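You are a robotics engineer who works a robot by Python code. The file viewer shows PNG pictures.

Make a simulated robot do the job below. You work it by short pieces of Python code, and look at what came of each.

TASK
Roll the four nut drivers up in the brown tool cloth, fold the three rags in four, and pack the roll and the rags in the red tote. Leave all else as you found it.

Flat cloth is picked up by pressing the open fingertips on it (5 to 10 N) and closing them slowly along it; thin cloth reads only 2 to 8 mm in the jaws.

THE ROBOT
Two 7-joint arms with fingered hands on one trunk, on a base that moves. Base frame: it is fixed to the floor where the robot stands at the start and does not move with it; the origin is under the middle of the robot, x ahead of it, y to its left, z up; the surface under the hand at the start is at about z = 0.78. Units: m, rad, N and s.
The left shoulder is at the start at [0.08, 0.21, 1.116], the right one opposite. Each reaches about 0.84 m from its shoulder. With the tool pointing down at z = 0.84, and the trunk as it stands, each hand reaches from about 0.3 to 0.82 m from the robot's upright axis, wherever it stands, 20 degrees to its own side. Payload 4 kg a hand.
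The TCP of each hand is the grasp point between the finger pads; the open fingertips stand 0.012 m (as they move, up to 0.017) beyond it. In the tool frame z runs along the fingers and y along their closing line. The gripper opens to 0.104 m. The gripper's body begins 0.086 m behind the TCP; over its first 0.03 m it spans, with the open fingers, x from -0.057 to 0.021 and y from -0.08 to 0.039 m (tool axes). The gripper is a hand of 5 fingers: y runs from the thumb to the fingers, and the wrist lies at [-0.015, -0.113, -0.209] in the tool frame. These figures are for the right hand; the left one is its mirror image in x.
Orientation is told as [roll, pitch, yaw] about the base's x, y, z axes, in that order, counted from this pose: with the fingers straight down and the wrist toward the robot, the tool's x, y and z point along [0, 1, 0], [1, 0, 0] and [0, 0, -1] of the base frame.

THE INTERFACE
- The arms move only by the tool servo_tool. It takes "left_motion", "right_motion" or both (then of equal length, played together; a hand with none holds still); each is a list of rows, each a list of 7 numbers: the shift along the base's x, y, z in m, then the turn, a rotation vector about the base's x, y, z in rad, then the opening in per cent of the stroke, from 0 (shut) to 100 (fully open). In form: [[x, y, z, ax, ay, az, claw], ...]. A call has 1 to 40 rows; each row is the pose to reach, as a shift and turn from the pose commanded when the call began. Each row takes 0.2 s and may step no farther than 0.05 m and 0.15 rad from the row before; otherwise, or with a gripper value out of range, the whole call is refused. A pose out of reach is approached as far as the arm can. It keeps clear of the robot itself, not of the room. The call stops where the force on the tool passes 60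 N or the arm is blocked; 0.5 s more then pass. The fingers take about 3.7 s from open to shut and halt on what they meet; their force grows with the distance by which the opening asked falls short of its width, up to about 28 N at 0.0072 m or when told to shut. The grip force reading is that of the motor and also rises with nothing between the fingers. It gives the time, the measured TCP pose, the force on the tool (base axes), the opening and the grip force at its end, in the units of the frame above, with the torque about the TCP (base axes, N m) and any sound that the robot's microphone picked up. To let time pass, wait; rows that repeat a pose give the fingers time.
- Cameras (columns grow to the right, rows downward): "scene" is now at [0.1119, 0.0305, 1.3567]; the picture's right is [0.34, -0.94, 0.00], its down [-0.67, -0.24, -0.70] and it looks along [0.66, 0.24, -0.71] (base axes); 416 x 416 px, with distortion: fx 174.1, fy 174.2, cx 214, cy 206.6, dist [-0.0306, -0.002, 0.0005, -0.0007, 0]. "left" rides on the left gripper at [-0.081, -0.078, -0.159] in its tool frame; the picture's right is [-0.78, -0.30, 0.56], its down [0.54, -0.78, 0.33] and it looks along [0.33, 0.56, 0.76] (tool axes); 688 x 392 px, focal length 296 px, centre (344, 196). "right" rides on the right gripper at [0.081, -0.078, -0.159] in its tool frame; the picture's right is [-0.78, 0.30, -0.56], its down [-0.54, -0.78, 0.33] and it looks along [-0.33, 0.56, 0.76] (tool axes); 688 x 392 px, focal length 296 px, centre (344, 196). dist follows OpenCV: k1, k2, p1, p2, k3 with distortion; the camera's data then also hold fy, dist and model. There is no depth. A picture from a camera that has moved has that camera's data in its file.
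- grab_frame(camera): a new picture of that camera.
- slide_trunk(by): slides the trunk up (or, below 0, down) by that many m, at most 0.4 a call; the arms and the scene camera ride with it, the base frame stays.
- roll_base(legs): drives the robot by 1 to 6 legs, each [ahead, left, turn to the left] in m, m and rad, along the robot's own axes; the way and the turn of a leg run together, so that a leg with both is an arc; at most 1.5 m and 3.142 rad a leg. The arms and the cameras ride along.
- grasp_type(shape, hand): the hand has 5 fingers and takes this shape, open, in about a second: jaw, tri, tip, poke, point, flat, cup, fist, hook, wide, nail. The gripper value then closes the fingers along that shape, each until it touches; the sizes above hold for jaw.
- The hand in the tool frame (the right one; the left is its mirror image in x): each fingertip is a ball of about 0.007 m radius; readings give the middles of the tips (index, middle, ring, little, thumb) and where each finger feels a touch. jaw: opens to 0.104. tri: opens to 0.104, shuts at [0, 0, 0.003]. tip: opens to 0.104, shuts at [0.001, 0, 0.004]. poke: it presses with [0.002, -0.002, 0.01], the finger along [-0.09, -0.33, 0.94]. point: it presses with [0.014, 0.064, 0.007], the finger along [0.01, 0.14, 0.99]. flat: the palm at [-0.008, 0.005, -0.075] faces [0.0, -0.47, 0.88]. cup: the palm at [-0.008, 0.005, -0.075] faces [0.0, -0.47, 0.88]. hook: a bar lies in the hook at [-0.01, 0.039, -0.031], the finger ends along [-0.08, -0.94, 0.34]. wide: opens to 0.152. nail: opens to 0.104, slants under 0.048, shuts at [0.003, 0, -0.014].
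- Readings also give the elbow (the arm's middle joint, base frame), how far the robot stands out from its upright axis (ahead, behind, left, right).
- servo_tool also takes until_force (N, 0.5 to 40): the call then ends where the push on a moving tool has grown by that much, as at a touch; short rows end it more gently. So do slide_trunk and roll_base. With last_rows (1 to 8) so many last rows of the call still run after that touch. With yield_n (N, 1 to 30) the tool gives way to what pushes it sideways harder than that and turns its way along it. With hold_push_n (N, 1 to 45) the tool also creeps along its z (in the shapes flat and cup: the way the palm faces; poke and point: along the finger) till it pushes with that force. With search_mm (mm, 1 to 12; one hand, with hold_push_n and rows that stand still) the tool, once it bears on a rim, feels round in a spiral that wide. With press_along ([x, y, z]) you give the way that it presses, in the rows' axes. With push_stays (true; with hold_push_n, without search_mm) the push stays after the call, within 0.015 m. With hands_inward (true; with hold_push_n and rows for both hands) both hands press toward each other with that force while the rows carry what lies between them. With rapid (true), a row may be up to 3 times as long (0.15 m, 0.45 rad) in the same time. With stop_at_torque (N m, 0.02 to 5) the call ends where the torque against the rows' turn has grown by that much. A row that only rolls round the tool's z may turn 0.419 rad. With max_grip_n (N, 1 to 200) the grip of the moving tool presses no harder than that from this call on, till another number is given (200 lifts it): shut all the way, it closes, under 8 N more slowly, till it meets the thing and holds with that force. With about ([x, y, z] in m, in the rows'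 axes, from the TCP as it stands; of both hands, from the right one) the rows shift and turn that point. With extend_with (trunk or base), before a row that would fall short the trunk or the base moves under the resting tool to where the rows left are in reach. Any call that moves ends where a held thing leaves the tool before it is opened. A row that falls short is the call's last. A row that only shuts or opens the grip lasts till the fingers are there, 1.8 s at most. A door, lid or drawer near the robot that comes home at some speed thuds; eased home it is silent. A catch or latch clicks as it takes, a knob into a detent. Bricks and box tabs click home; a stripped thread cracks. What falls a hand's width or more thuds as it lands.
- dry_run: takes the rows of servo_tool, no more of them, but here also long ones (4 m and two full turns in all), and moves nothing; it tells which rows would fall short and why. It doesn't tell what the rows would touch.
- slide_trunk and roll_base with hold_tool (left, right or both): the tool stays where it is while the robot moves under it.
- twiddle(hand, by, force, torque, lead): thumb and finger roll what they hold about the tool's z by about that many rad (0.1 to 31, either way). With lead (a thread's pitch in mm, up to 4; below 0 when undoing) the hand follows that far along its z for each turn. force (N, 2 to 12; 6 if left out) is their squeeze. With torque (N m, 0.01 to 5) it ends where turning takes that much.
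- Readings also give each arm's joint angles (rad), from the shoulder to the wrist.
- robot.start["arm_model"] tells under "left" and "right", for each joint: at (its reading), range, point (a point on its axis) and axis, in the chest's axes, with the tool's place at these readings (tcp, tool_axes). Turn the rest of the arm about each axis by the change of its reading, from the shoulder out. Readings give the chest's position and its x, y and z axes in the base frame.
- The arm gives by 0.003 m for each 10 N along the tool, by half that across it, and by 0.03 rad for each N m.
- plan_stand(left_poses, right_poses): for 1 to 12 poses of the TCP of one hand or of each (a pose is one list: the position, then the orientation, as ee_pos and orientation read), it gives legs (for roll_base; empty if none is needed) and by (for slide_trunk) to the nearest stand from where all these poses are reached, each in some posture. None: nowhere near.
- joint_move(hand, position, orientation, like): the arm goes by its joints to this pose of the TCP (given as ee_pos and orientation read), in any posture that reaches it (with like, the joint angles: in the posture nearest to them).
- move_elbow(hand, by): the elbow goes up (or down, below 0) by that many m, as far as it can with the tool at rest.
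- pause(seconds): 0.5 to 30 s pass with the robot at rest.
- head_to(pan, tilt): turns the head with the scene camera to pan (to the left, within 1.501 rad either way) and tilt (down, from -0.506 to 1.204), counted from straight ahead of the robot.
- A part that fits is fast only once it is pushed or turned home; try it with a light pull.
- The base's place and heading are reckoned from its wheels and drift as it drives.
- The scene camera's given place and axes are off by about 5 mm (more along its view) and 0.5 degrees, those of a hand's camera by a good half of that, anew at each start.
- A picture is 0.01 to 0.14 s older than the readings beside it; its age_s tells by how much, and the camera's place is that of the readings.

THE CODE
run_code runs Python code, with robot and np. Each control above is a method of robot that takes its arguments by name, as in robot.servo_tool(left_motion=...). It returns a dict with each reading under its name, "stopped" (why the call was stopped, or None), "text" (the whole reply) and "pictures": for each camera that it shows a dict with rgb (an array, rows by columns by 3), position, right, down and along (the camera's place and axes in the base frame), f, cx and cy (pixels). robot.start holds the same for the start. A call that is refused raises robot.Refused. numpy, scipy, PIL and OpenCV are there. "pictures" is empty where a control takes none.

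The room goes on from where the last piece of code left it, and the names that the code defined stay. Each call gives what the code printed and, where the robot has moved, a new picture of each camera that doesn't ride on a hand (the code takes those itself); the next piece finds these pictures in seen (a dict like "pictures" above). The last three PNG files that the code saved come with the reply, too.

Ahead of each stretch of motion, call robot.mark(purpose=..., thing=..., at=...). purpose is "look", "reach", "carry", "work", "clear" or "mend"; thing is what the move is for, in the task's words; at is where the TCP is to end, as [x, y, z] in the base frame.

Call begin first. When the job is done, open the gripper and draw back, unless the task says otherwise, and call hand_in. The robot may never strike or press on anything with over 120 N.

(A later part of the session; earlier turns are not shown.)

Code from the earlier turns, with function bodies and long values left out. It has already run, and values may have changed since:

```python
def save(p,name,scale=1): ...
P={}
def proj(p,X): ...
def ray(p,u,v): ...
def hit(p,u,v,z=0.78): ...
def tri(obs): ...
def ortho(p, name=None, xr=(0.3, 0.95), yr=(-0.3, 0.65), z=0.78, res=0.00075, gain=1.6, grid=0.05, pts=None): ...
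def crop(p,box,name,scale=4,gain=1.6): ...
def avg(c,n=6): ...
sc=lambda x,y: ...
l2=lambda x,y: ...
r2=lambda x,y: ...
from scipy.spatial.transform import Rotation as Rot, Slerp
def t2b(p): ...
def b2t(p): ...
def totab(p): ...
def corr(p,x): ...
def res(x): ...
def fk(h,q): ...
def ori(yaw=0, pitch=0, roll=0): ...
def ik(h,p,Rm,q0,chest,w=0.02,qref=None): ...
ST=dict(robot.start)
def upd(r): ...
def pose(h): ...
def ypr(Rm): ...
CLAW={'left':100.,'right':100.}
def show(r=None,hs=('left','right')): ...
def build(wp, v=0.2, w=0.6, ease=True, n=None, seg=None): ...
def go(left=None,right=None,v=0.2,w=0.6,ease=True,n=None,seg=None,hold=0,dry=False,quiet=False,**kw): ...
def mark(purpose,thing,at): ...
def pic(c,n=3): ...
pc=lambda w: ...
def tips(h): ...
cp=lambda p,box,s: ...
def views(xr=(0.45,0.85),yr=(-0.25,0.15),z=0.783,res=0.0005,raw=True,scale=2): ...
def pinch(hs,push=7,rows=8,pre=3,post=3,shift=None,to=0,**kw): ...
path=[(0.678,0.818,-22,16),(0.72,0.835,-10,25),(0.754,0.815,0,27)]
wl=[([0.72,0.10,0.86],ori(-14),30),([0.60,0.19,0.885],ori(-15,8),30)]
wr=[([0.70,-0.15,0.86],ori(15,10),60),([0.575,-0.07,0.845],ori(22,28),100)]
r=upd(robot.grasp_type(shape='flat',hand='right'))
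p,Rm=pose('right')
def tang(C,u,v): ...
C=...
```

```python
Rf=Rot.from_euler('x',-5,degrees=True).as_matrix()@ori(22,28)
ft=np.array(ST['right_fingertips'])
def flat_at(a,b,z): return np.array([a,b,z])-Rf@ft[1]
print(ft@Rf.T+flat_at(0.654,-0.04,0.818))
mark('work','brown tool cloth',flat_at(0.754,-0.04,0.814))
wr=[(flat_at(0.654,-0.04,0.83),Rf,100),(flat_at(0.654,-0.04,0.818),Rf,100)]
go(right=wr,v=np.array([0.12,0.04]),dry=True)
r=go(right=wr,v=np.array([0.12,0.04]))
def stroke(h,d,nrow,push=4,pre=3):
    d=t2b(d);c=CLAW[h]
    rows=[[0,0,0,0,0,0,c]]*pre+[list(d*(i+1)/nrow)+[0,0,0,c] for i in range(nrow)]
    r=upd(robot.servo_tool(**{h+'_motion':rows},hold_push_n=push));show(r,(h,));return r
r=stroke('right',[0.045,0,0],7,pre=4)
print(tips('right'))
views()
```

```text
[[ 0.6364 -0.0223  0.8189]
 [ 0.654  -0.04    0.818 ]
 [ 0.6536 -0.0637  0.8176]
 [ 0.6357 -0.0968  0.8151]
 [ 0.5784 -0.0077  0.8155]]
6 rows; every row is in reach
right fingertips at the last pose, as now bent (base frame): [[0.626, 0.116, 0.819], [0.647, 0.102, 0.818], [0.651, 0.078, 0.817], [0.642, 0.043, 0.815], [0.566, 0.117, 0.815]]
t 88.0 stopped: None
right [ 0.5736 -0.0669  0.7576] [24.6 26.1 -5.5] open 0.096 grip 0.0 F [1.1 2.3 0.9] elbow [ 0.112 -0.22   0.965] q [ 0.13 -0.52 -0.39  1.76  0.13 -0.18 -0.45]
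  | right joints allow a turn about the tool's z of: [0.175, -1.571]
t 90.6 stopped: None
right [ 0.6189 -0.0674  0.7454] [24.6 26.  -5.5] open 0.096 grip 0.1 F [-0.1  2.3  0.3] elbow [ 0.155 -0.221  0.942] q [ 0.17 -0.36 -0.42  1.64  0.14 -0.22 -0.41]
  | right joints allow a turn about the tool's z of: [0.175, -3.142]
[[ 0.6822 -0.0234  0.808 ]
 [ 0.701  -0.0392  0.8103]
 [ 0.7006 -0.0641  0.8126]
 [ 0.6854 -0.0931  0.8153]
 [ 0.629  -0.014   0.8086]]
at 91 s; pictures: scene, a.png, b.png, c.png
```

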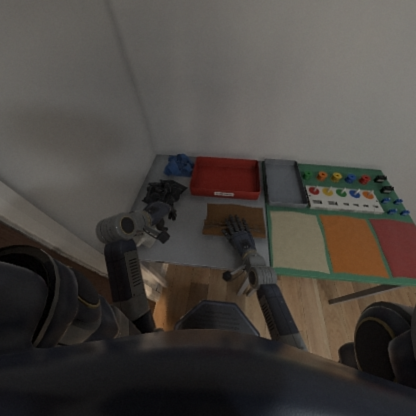

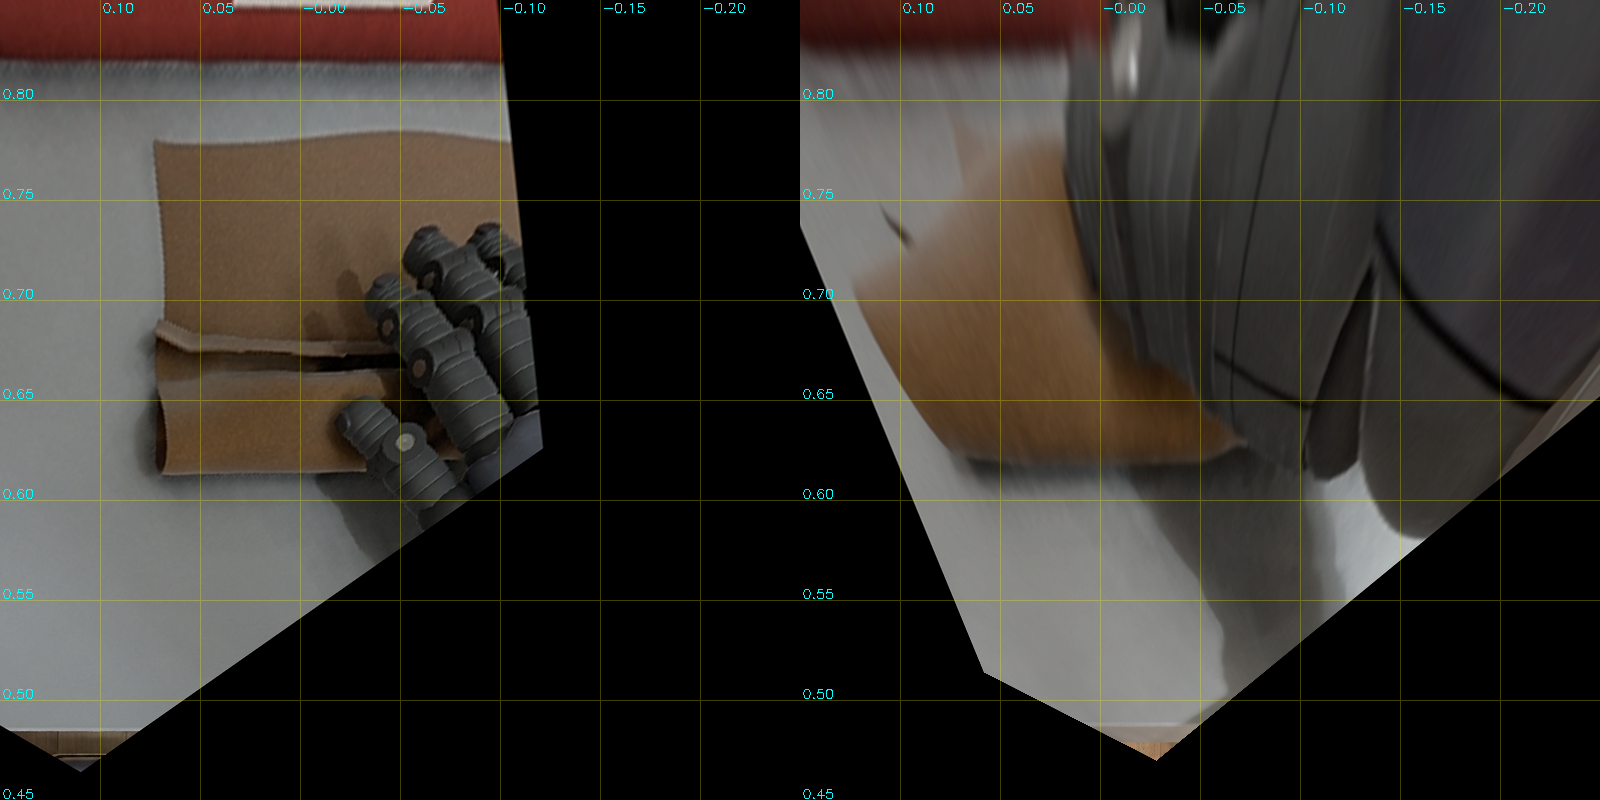

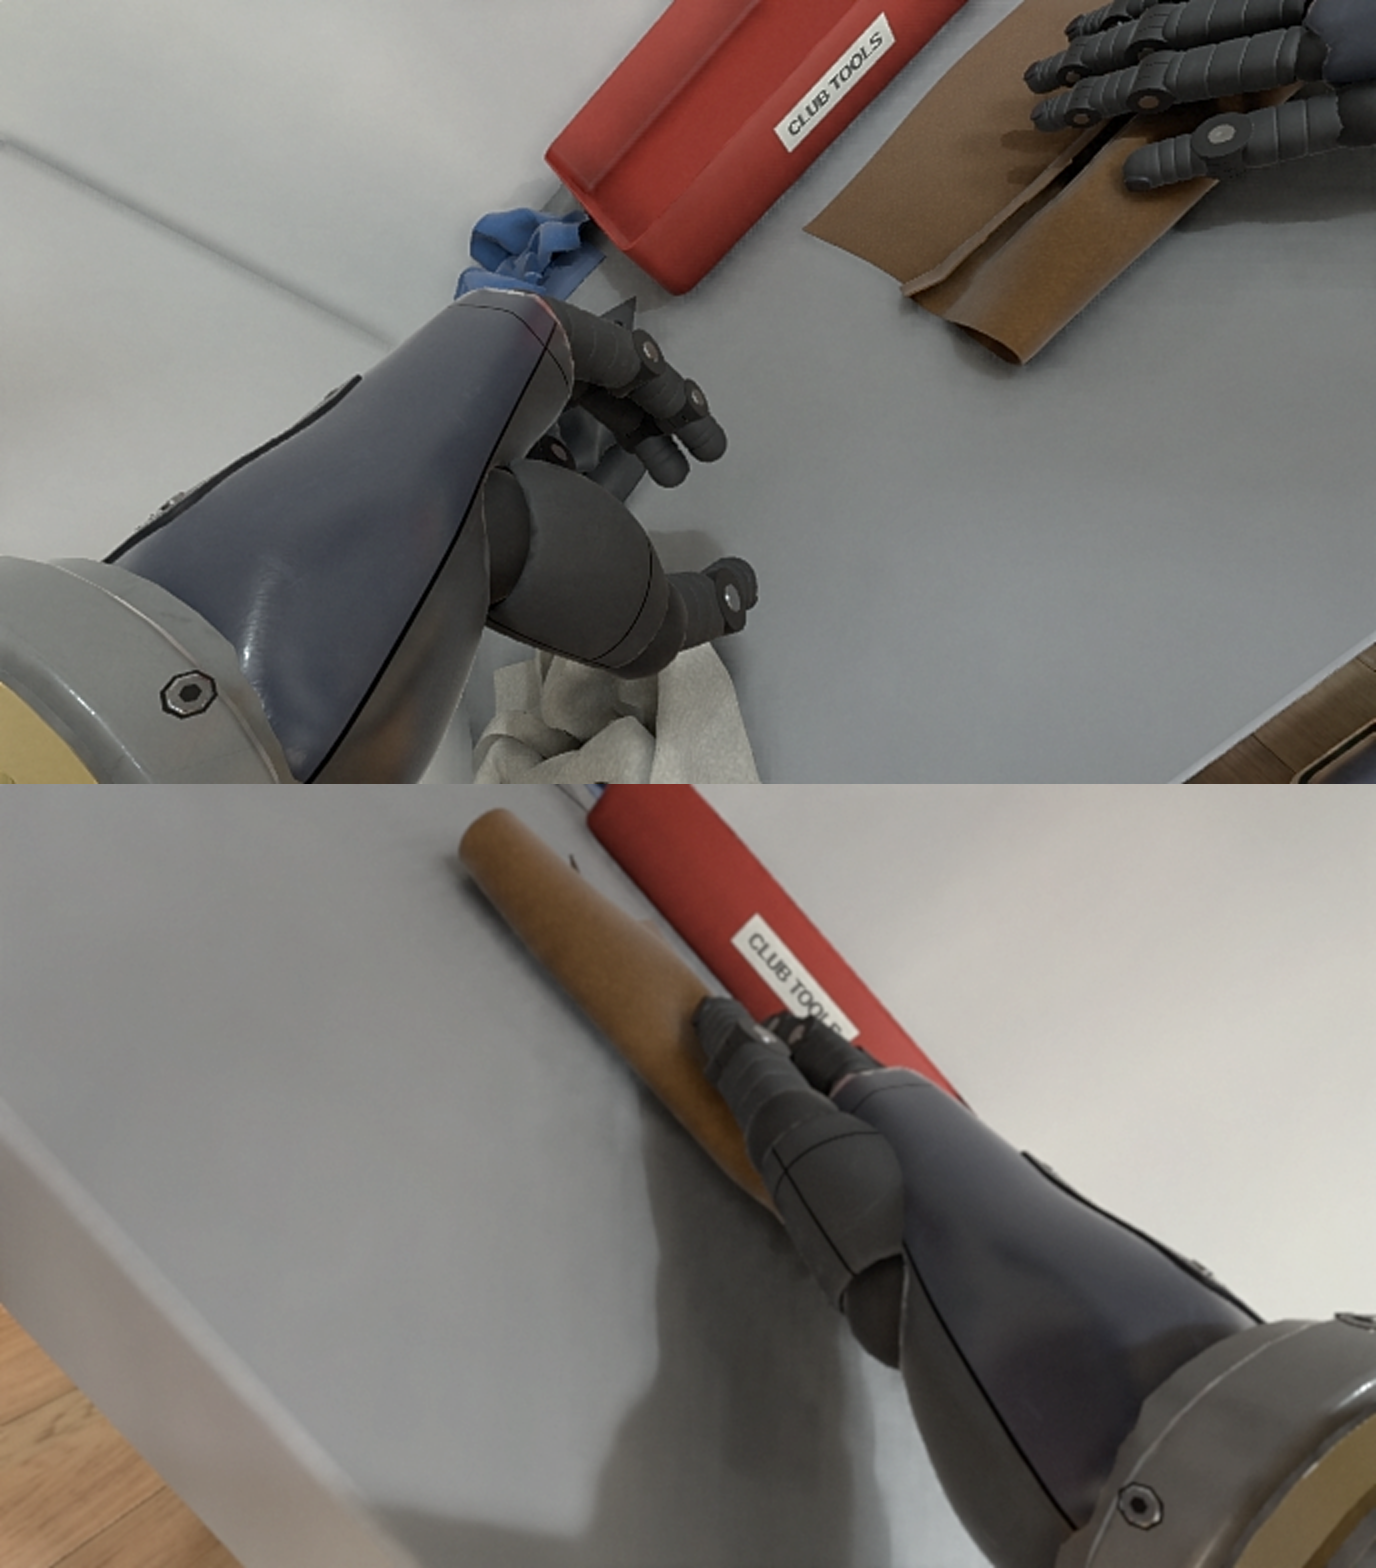

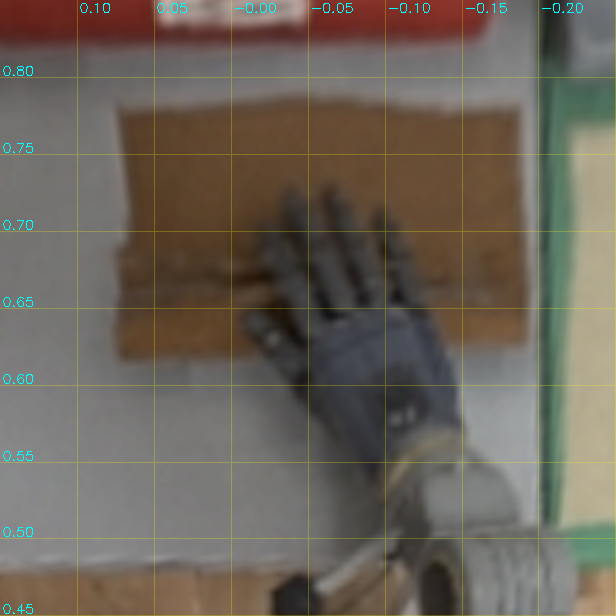

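```python
mark('mend','brown tool cloth',[0.575,-0.067,0.74])
Rf=ori(22,27)
ft=np.array(ST['right_fingertips'])
print(ft@Rf.T+flat_at(0.656,-0.04,0.811))
r=go(right=[(flat_at(0.68,-0.04,0.814),Rf,100),(flat_at(0.656,-0.04,0.8115),Rf,100)],v=0.08)
r=go(right=[(flat_at(0.656,-0.04,0.798),Rf,100)],v=0.012,ease=False,until_force=5)
print(tips('right'))
views()
```

```text
[[ 0.6372 -0.024   0.8105]
 [ 0.656  -0.04    0.811 ]
 [ 0.6556 -0.065   0.8112]
 [ 0.6403 -0.094   0.8117]
 [ 0.5841 -0.0146  0.8128]]
t 91.8 stopped: None
right [ 0.5722 -0.0626  0.7463] [21.7 27.1  0.1] open 0.096 grip 0.1 F [ 2.9  1.4 -0.2] elbow [ 0.119 -0.239  0.961] q [ 0.   -0.49 -0.31  1.71  0.25 -0.13 -0.42]
  | right joints allow a turn about the tool's z of: [0.175, -1.745]
t 93.8 stopped: stopped in row 6 (right hand): the force on the tool changed by as much as was asked; the commanded pose now lies on the row's line, as far along as the tool got
right [ 0.5748 -0.0625  0.7393] [22.2 27.9 -0.8] open 0.096 grip 0.1 F [1.7 2.4 3.8] elbow [ 0.123 -0.241  0.958] q [-0.02 -0.48 -0.3   1.67  0.25 -0.08 -0.43]
  | right joints allow a turn about the tool's z of: [0.175, -0.175]
  | stopped in row 6 (right hand): the force on the tool changed by as much as was asked; the commanded pose now lies on the row's line, as far along as the tool got
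[[ 0.6378 -0.0232  0.8054]
 [ 0.657  -0.04    0.8063]
 [ 0.6565 -0.0649  0.8066]
 [ 0.6417 -0.0942  0.807 ]
 [ 0.5851 -0.0144  0.8066]]
at 95 s; pictures: scene, a.png, b.png, c.png
```

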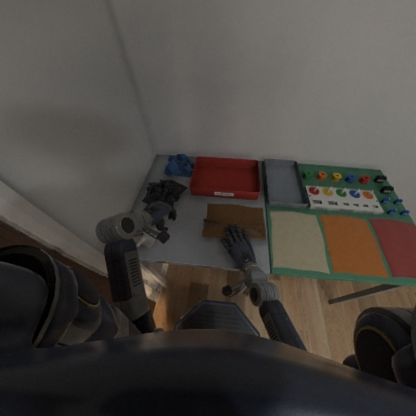

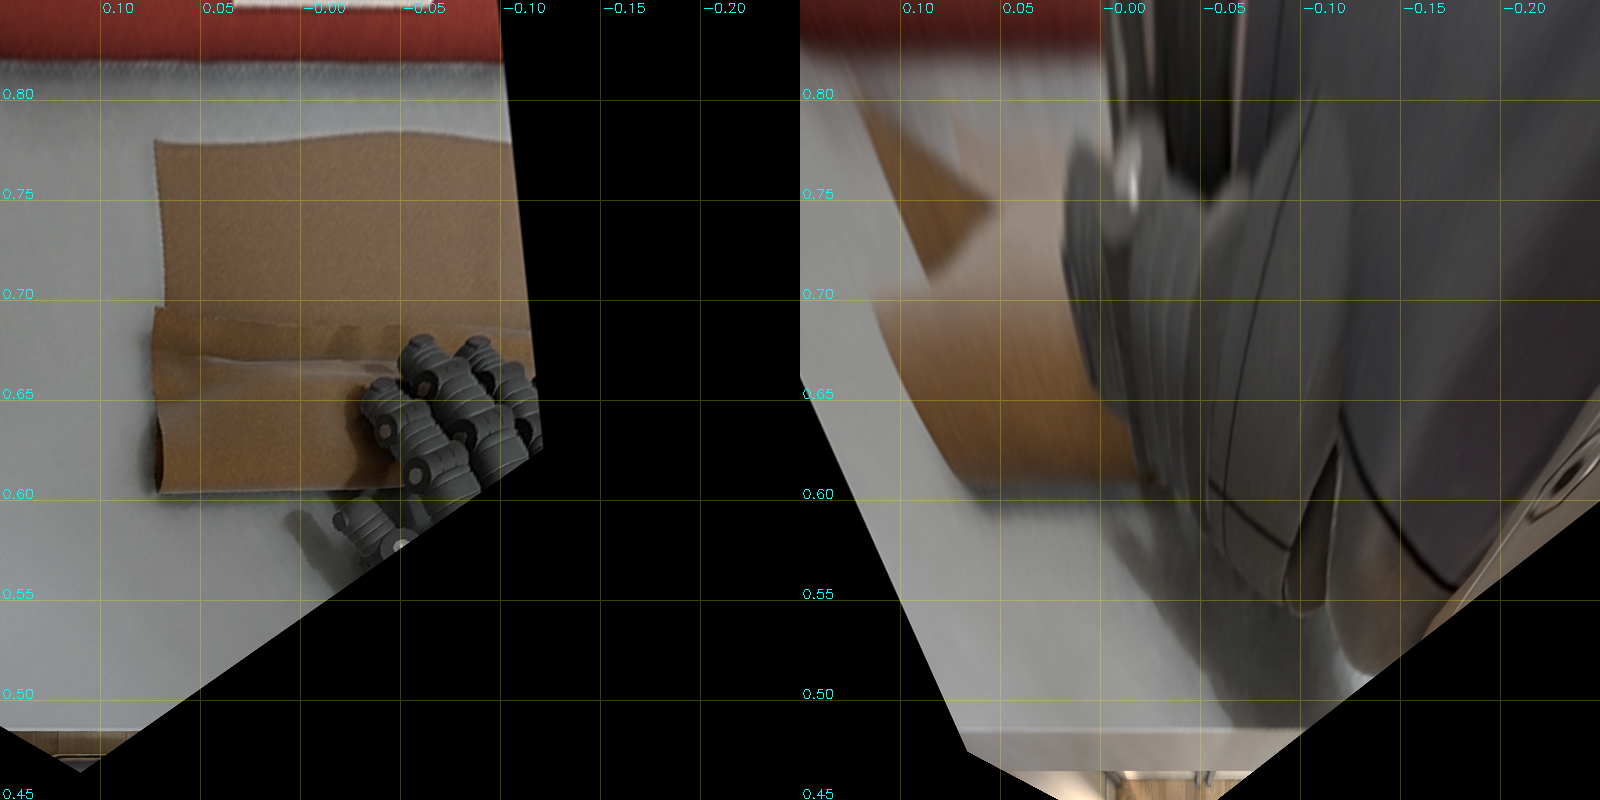

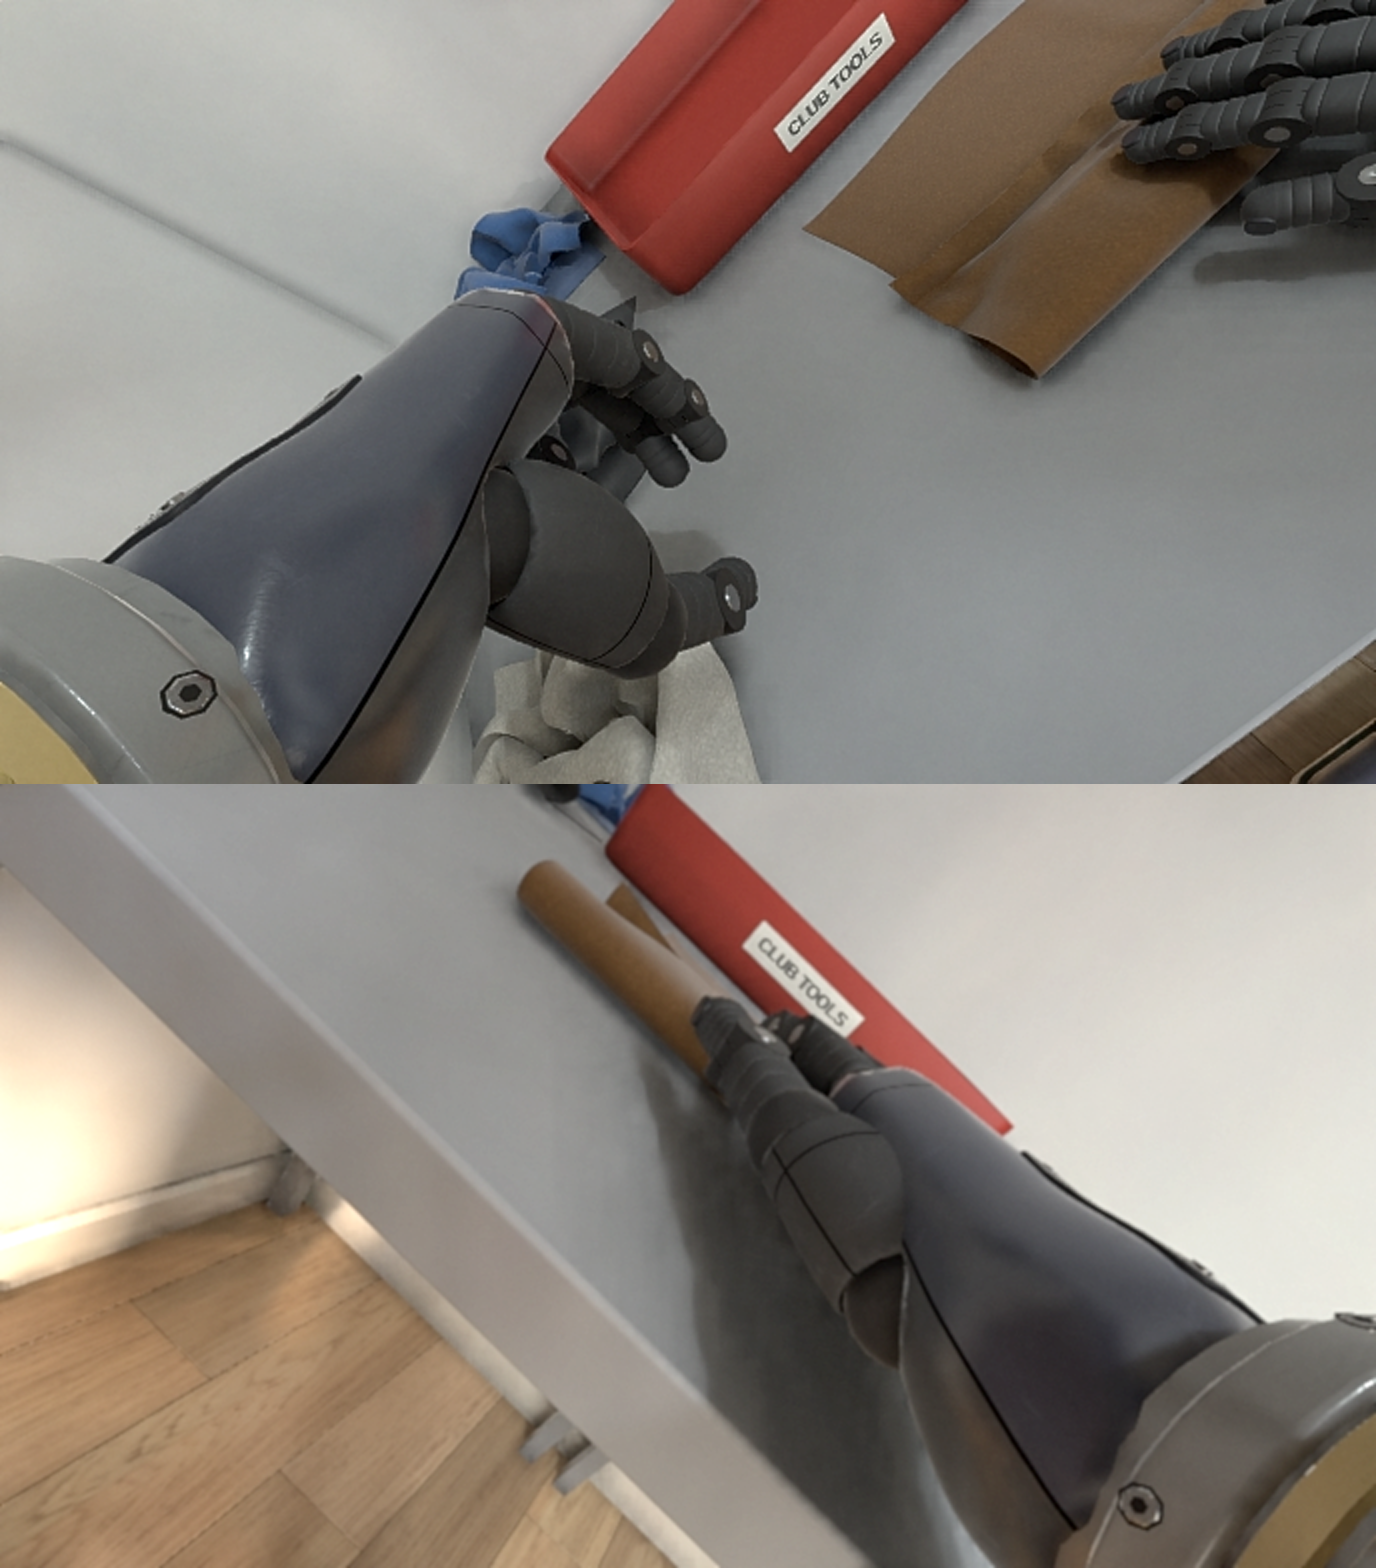

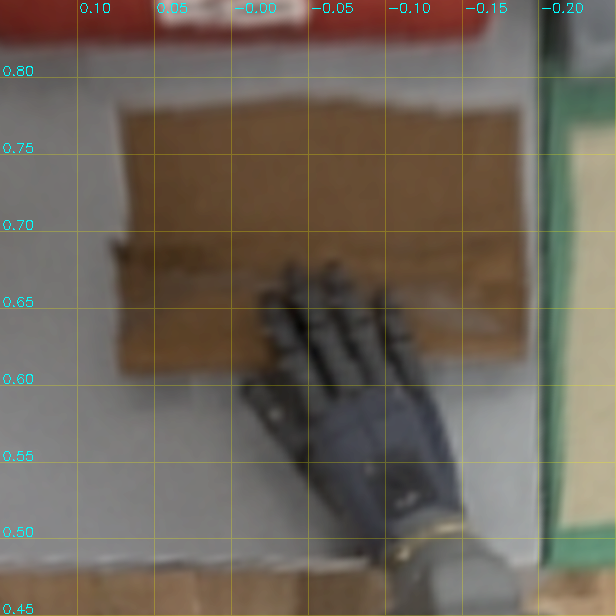

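```python
mark('mend','brown tool cloth',pose('right')[0]+[-0.032,0,0])
r=stroke('right',[-0.032,0,0],6,push=4,pre=0)
print(tips('right'))
views()
```

```text
t 96.4 stopped: None
right [ 0.5415 -0.0627  0.7405] [21.7 27.7 -0. ] open 0.0 grip 0.1 F [1.6 2.2 3.5] elbow [ 0.098 -0.248  0.975] q [-0.05 -0.58 -0.29  1.71  0.25 -0.03 -0.43]
  | right joints allow a turn about the tool's z of: [0.175, -1.047]
[[ 0.6061 -0.0243  0.8084]
 [ 0.6242 -0.041   0.807 ]
 [ 0.6237 -0.066   0.8071]
 [ 0.6085 -0.0946  0.8053]
 [ 0.5524 -0.0153  0.8082]]
at 97 s; pictures: scene, a.png, b.png, c.png
```

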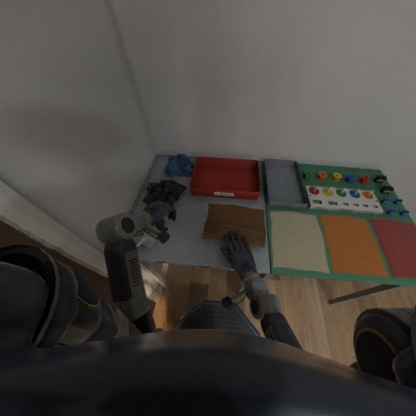

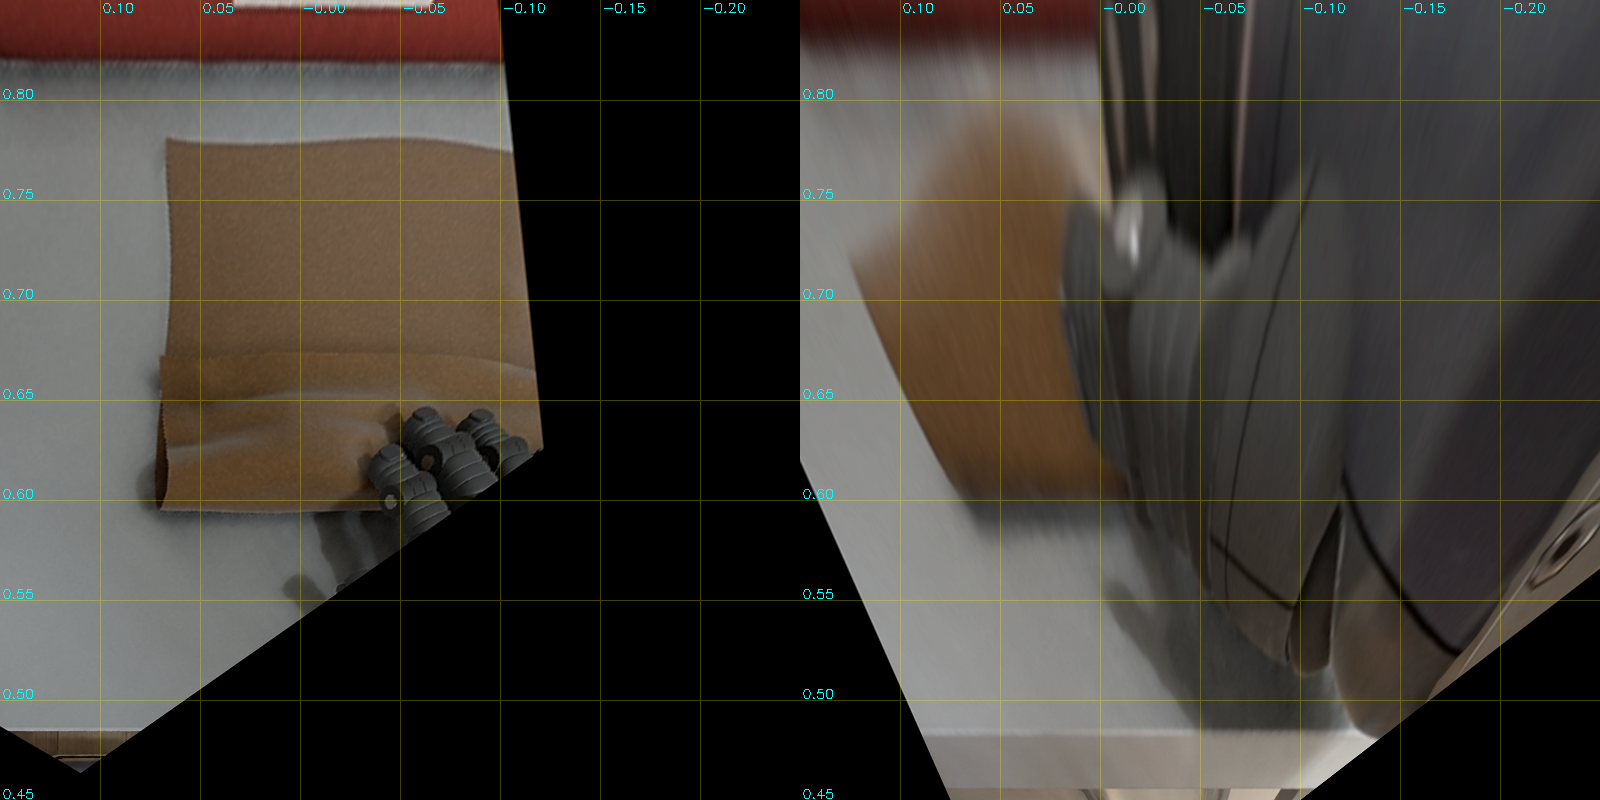

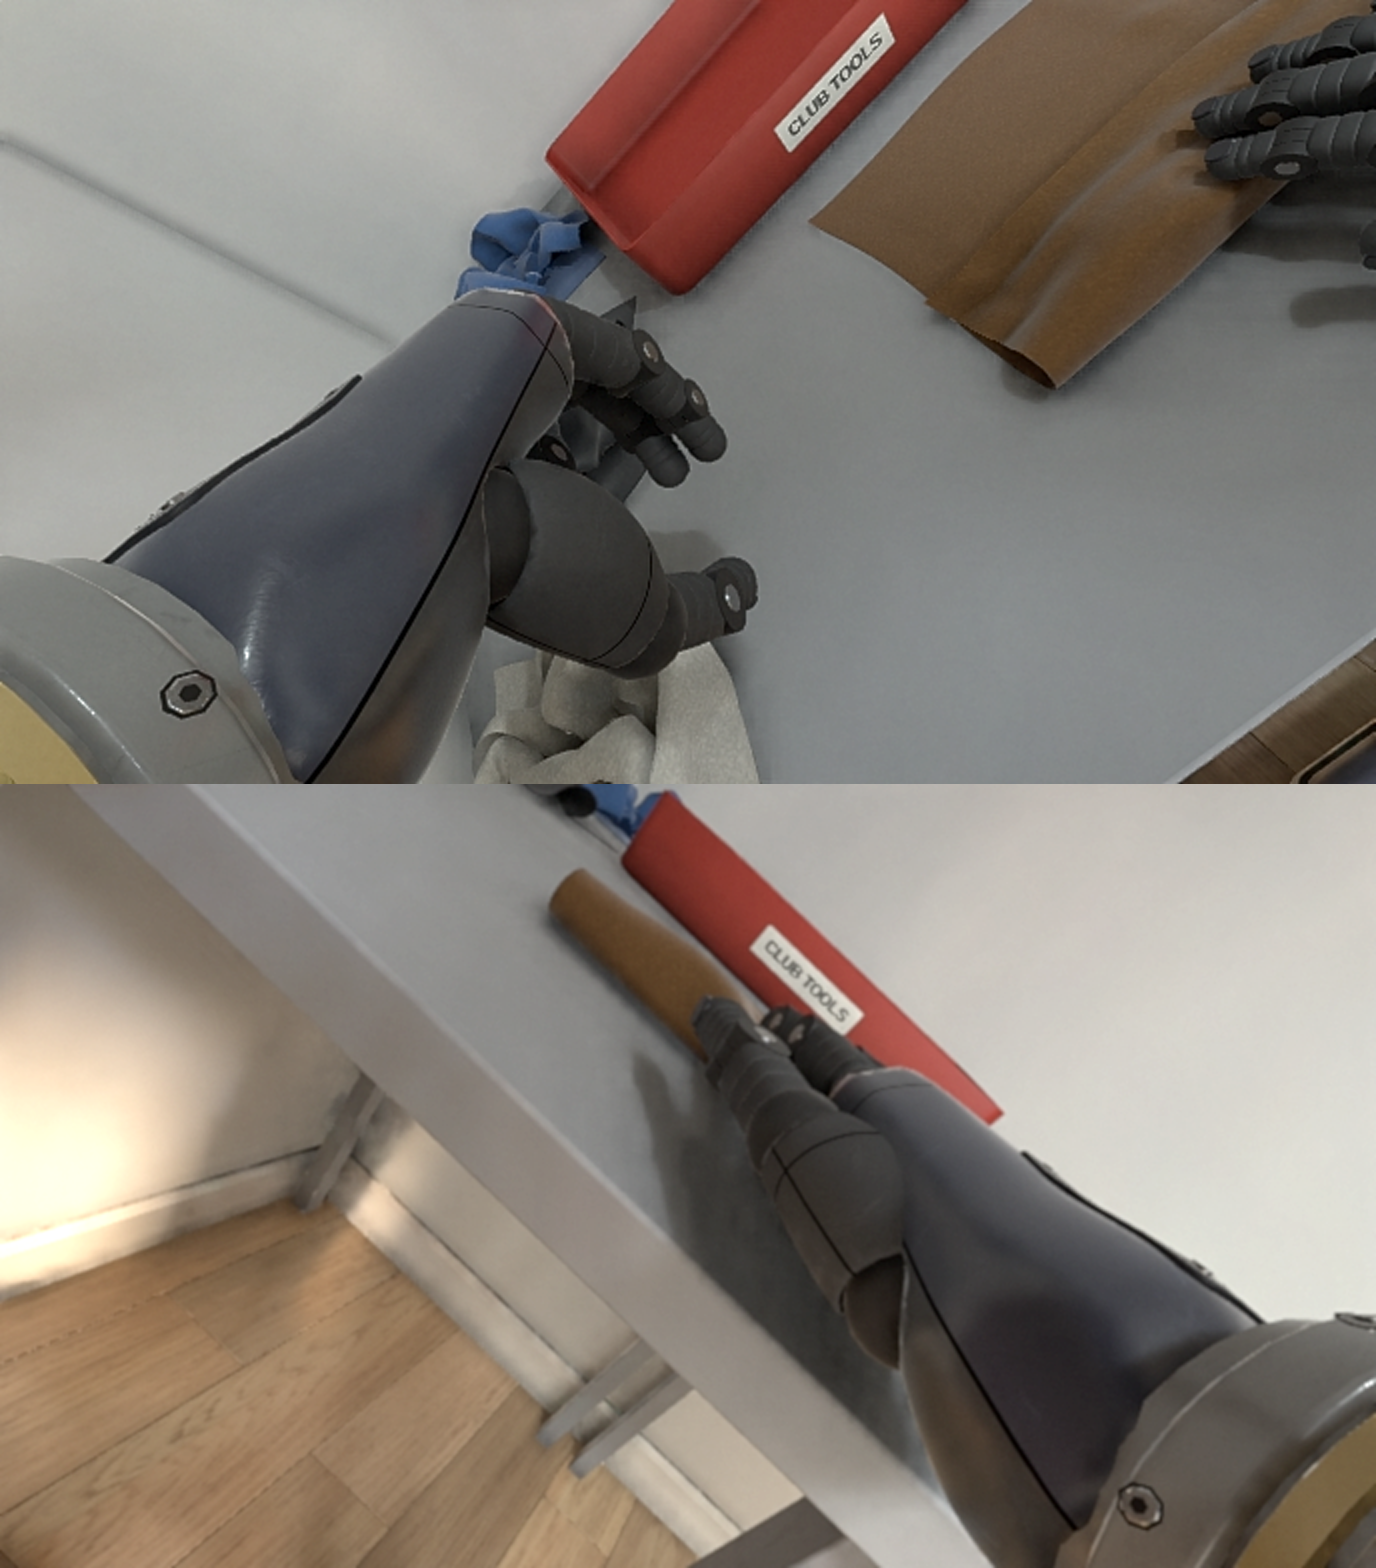

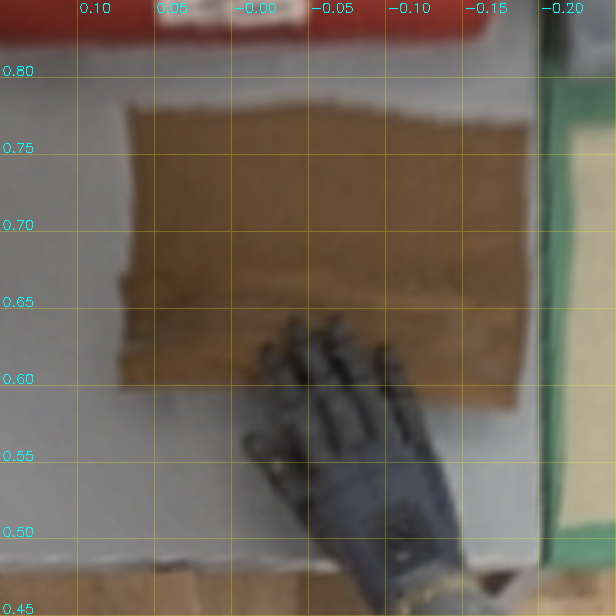

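```python
mark('reach','brown tool cloth',[0.628,-0.055,0.794])
p,Rm=pose('right')
wr=[(p+[0.003,0,0.035],None,100),([0.622,-0.055,0.855],ori(0,0),100)]
r=go(right=wr,v=np.array([0.1,0.15]))
r=upd(robot.grasp_type(shape='tri',hand='right'));CLAW['right']=100.
views()
```

```text
t 99.9 stopped: None
right [ 0.621  -0.0549  0.8526] [ 0.2 -0.5  0. ] open 0.096 grip 0.0 F [ 1.1  1.3 -1.8] elbow [ 0.319 -0.255  0.919] q [ 0.16  0.19 -0.86  1.88 -0.26 -1.52  0.68]
  | right joints allow a turn about the tool's z of: [0.873, -4.014]
at 101 s; pictures: scene, a.png, b.png, c.png
```

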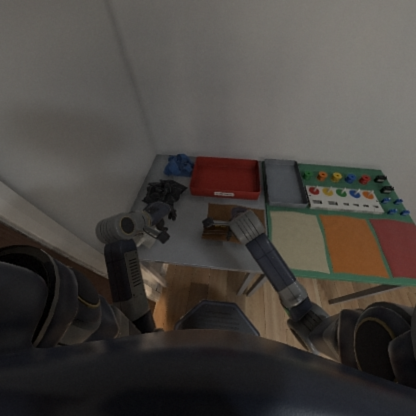

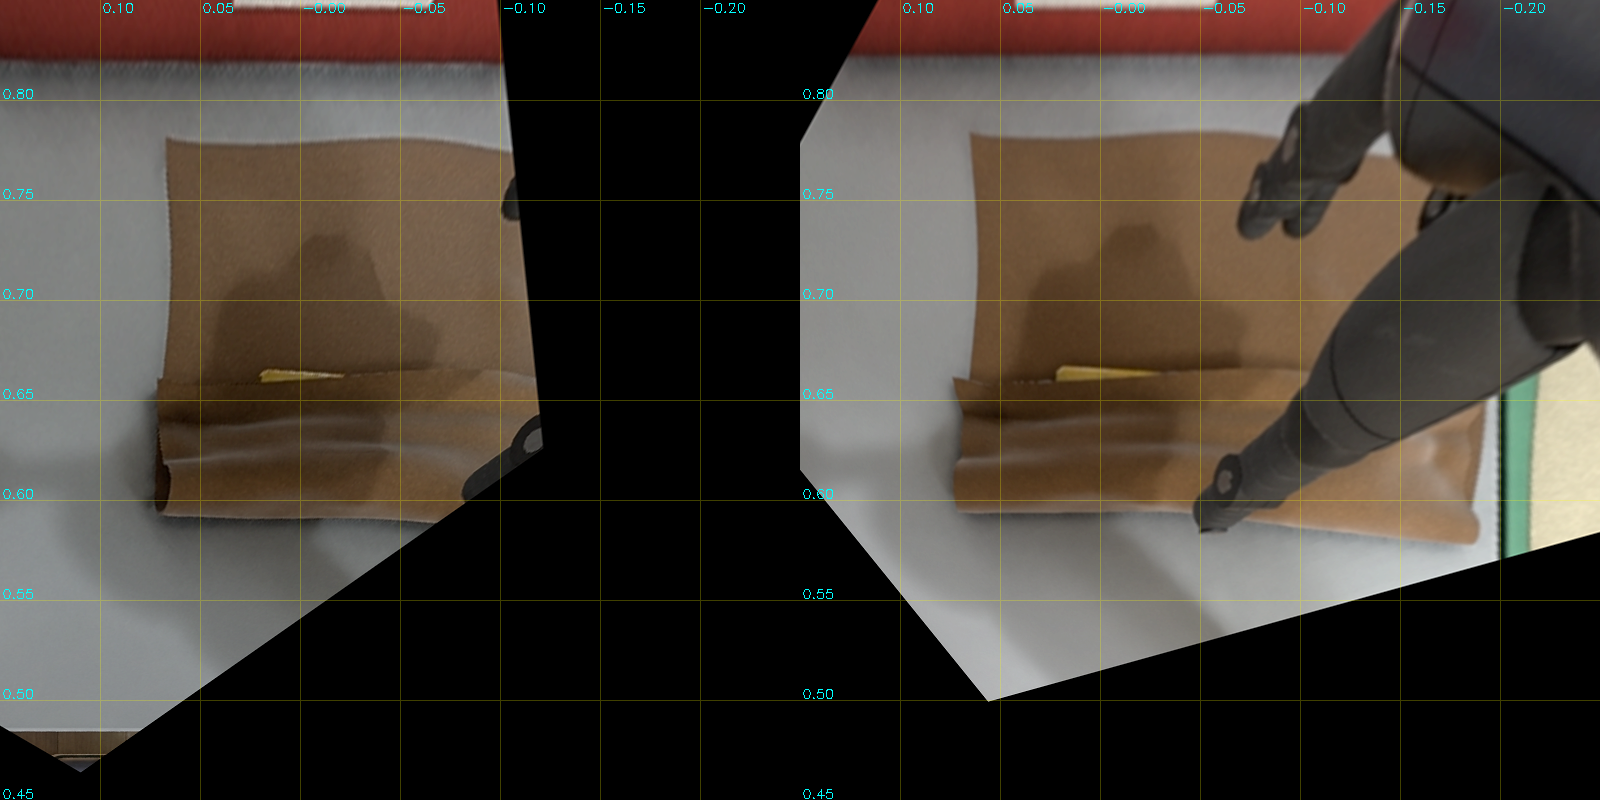

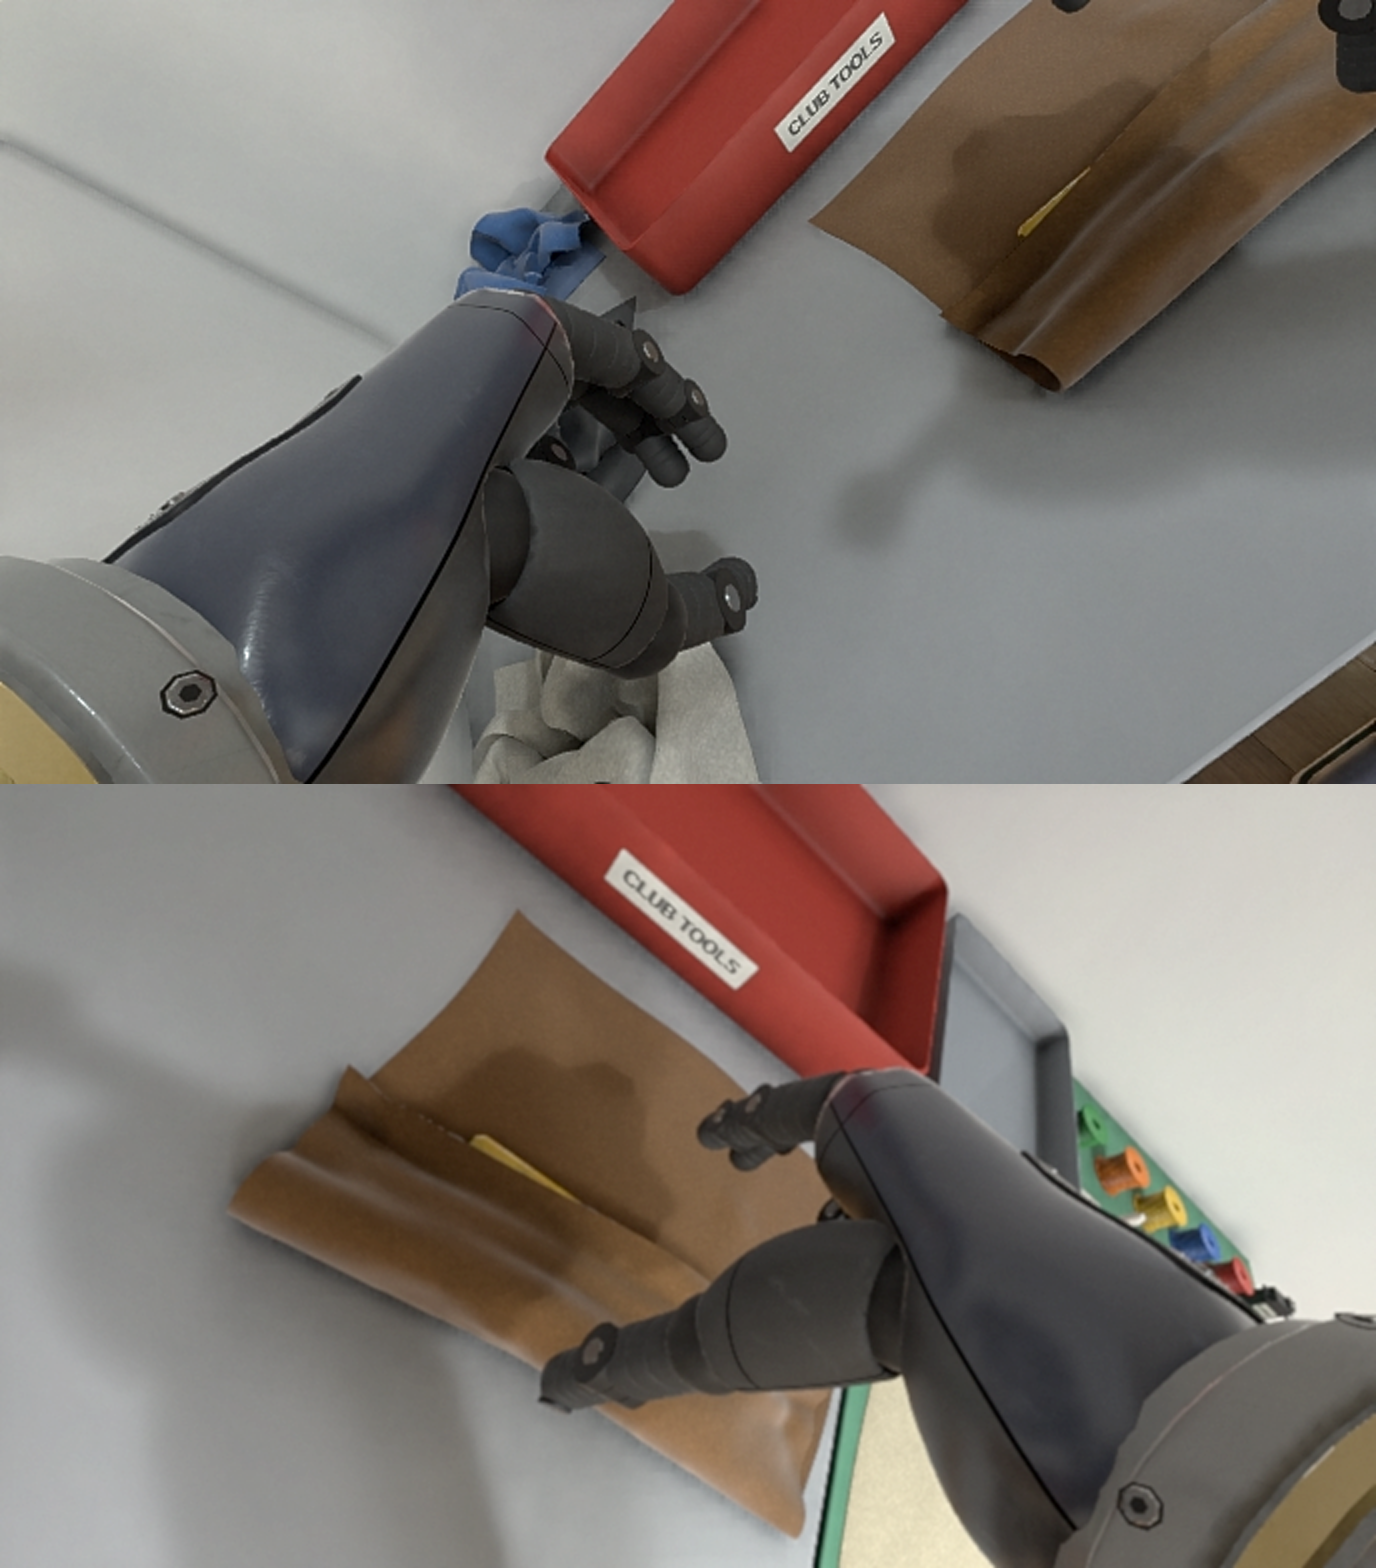

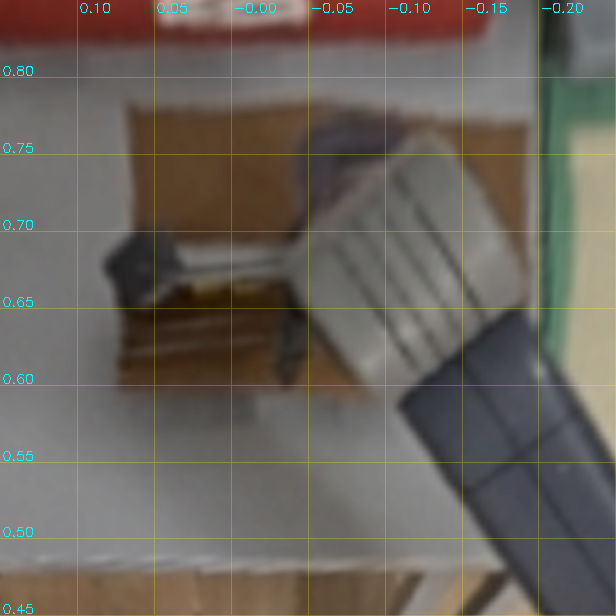

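```python
wr=[([0.621,-0.063,0.82],ori(-3),68),([0.6205,-0.063,0.7955],ori(-3),66)]
r=go(right=wr,v=np.array([0.06,0.03]))
print(tips('right'))
views()
```

```text
t 103.3 stopped: None
right [ 0.6207 -0.0626  0.7956] [-2.8 -0.3  0.1] open 0.0705 grip 0.1 F [0.3 1.9 0.4] elbow [ 0.28  -0.248  0.916] q [ 0.2   0.06 -0.84  1.77 -0.36 -1.31  0.71]
  | right joints allow a turn about the tool's z of: [1.047, -4.014]
[[ 0.662  -0.056   0.7919]
 [ 0.6615 -0.074   0.7918]
 [ 0.6122 -0.0874  0.851 ]
 [ 0.6123 -0.0983  0.8571]
 [ 0.5784 -0.0605  0.7924]]
at 103 s; pictures: scene, a.png, b.png, c.png
```

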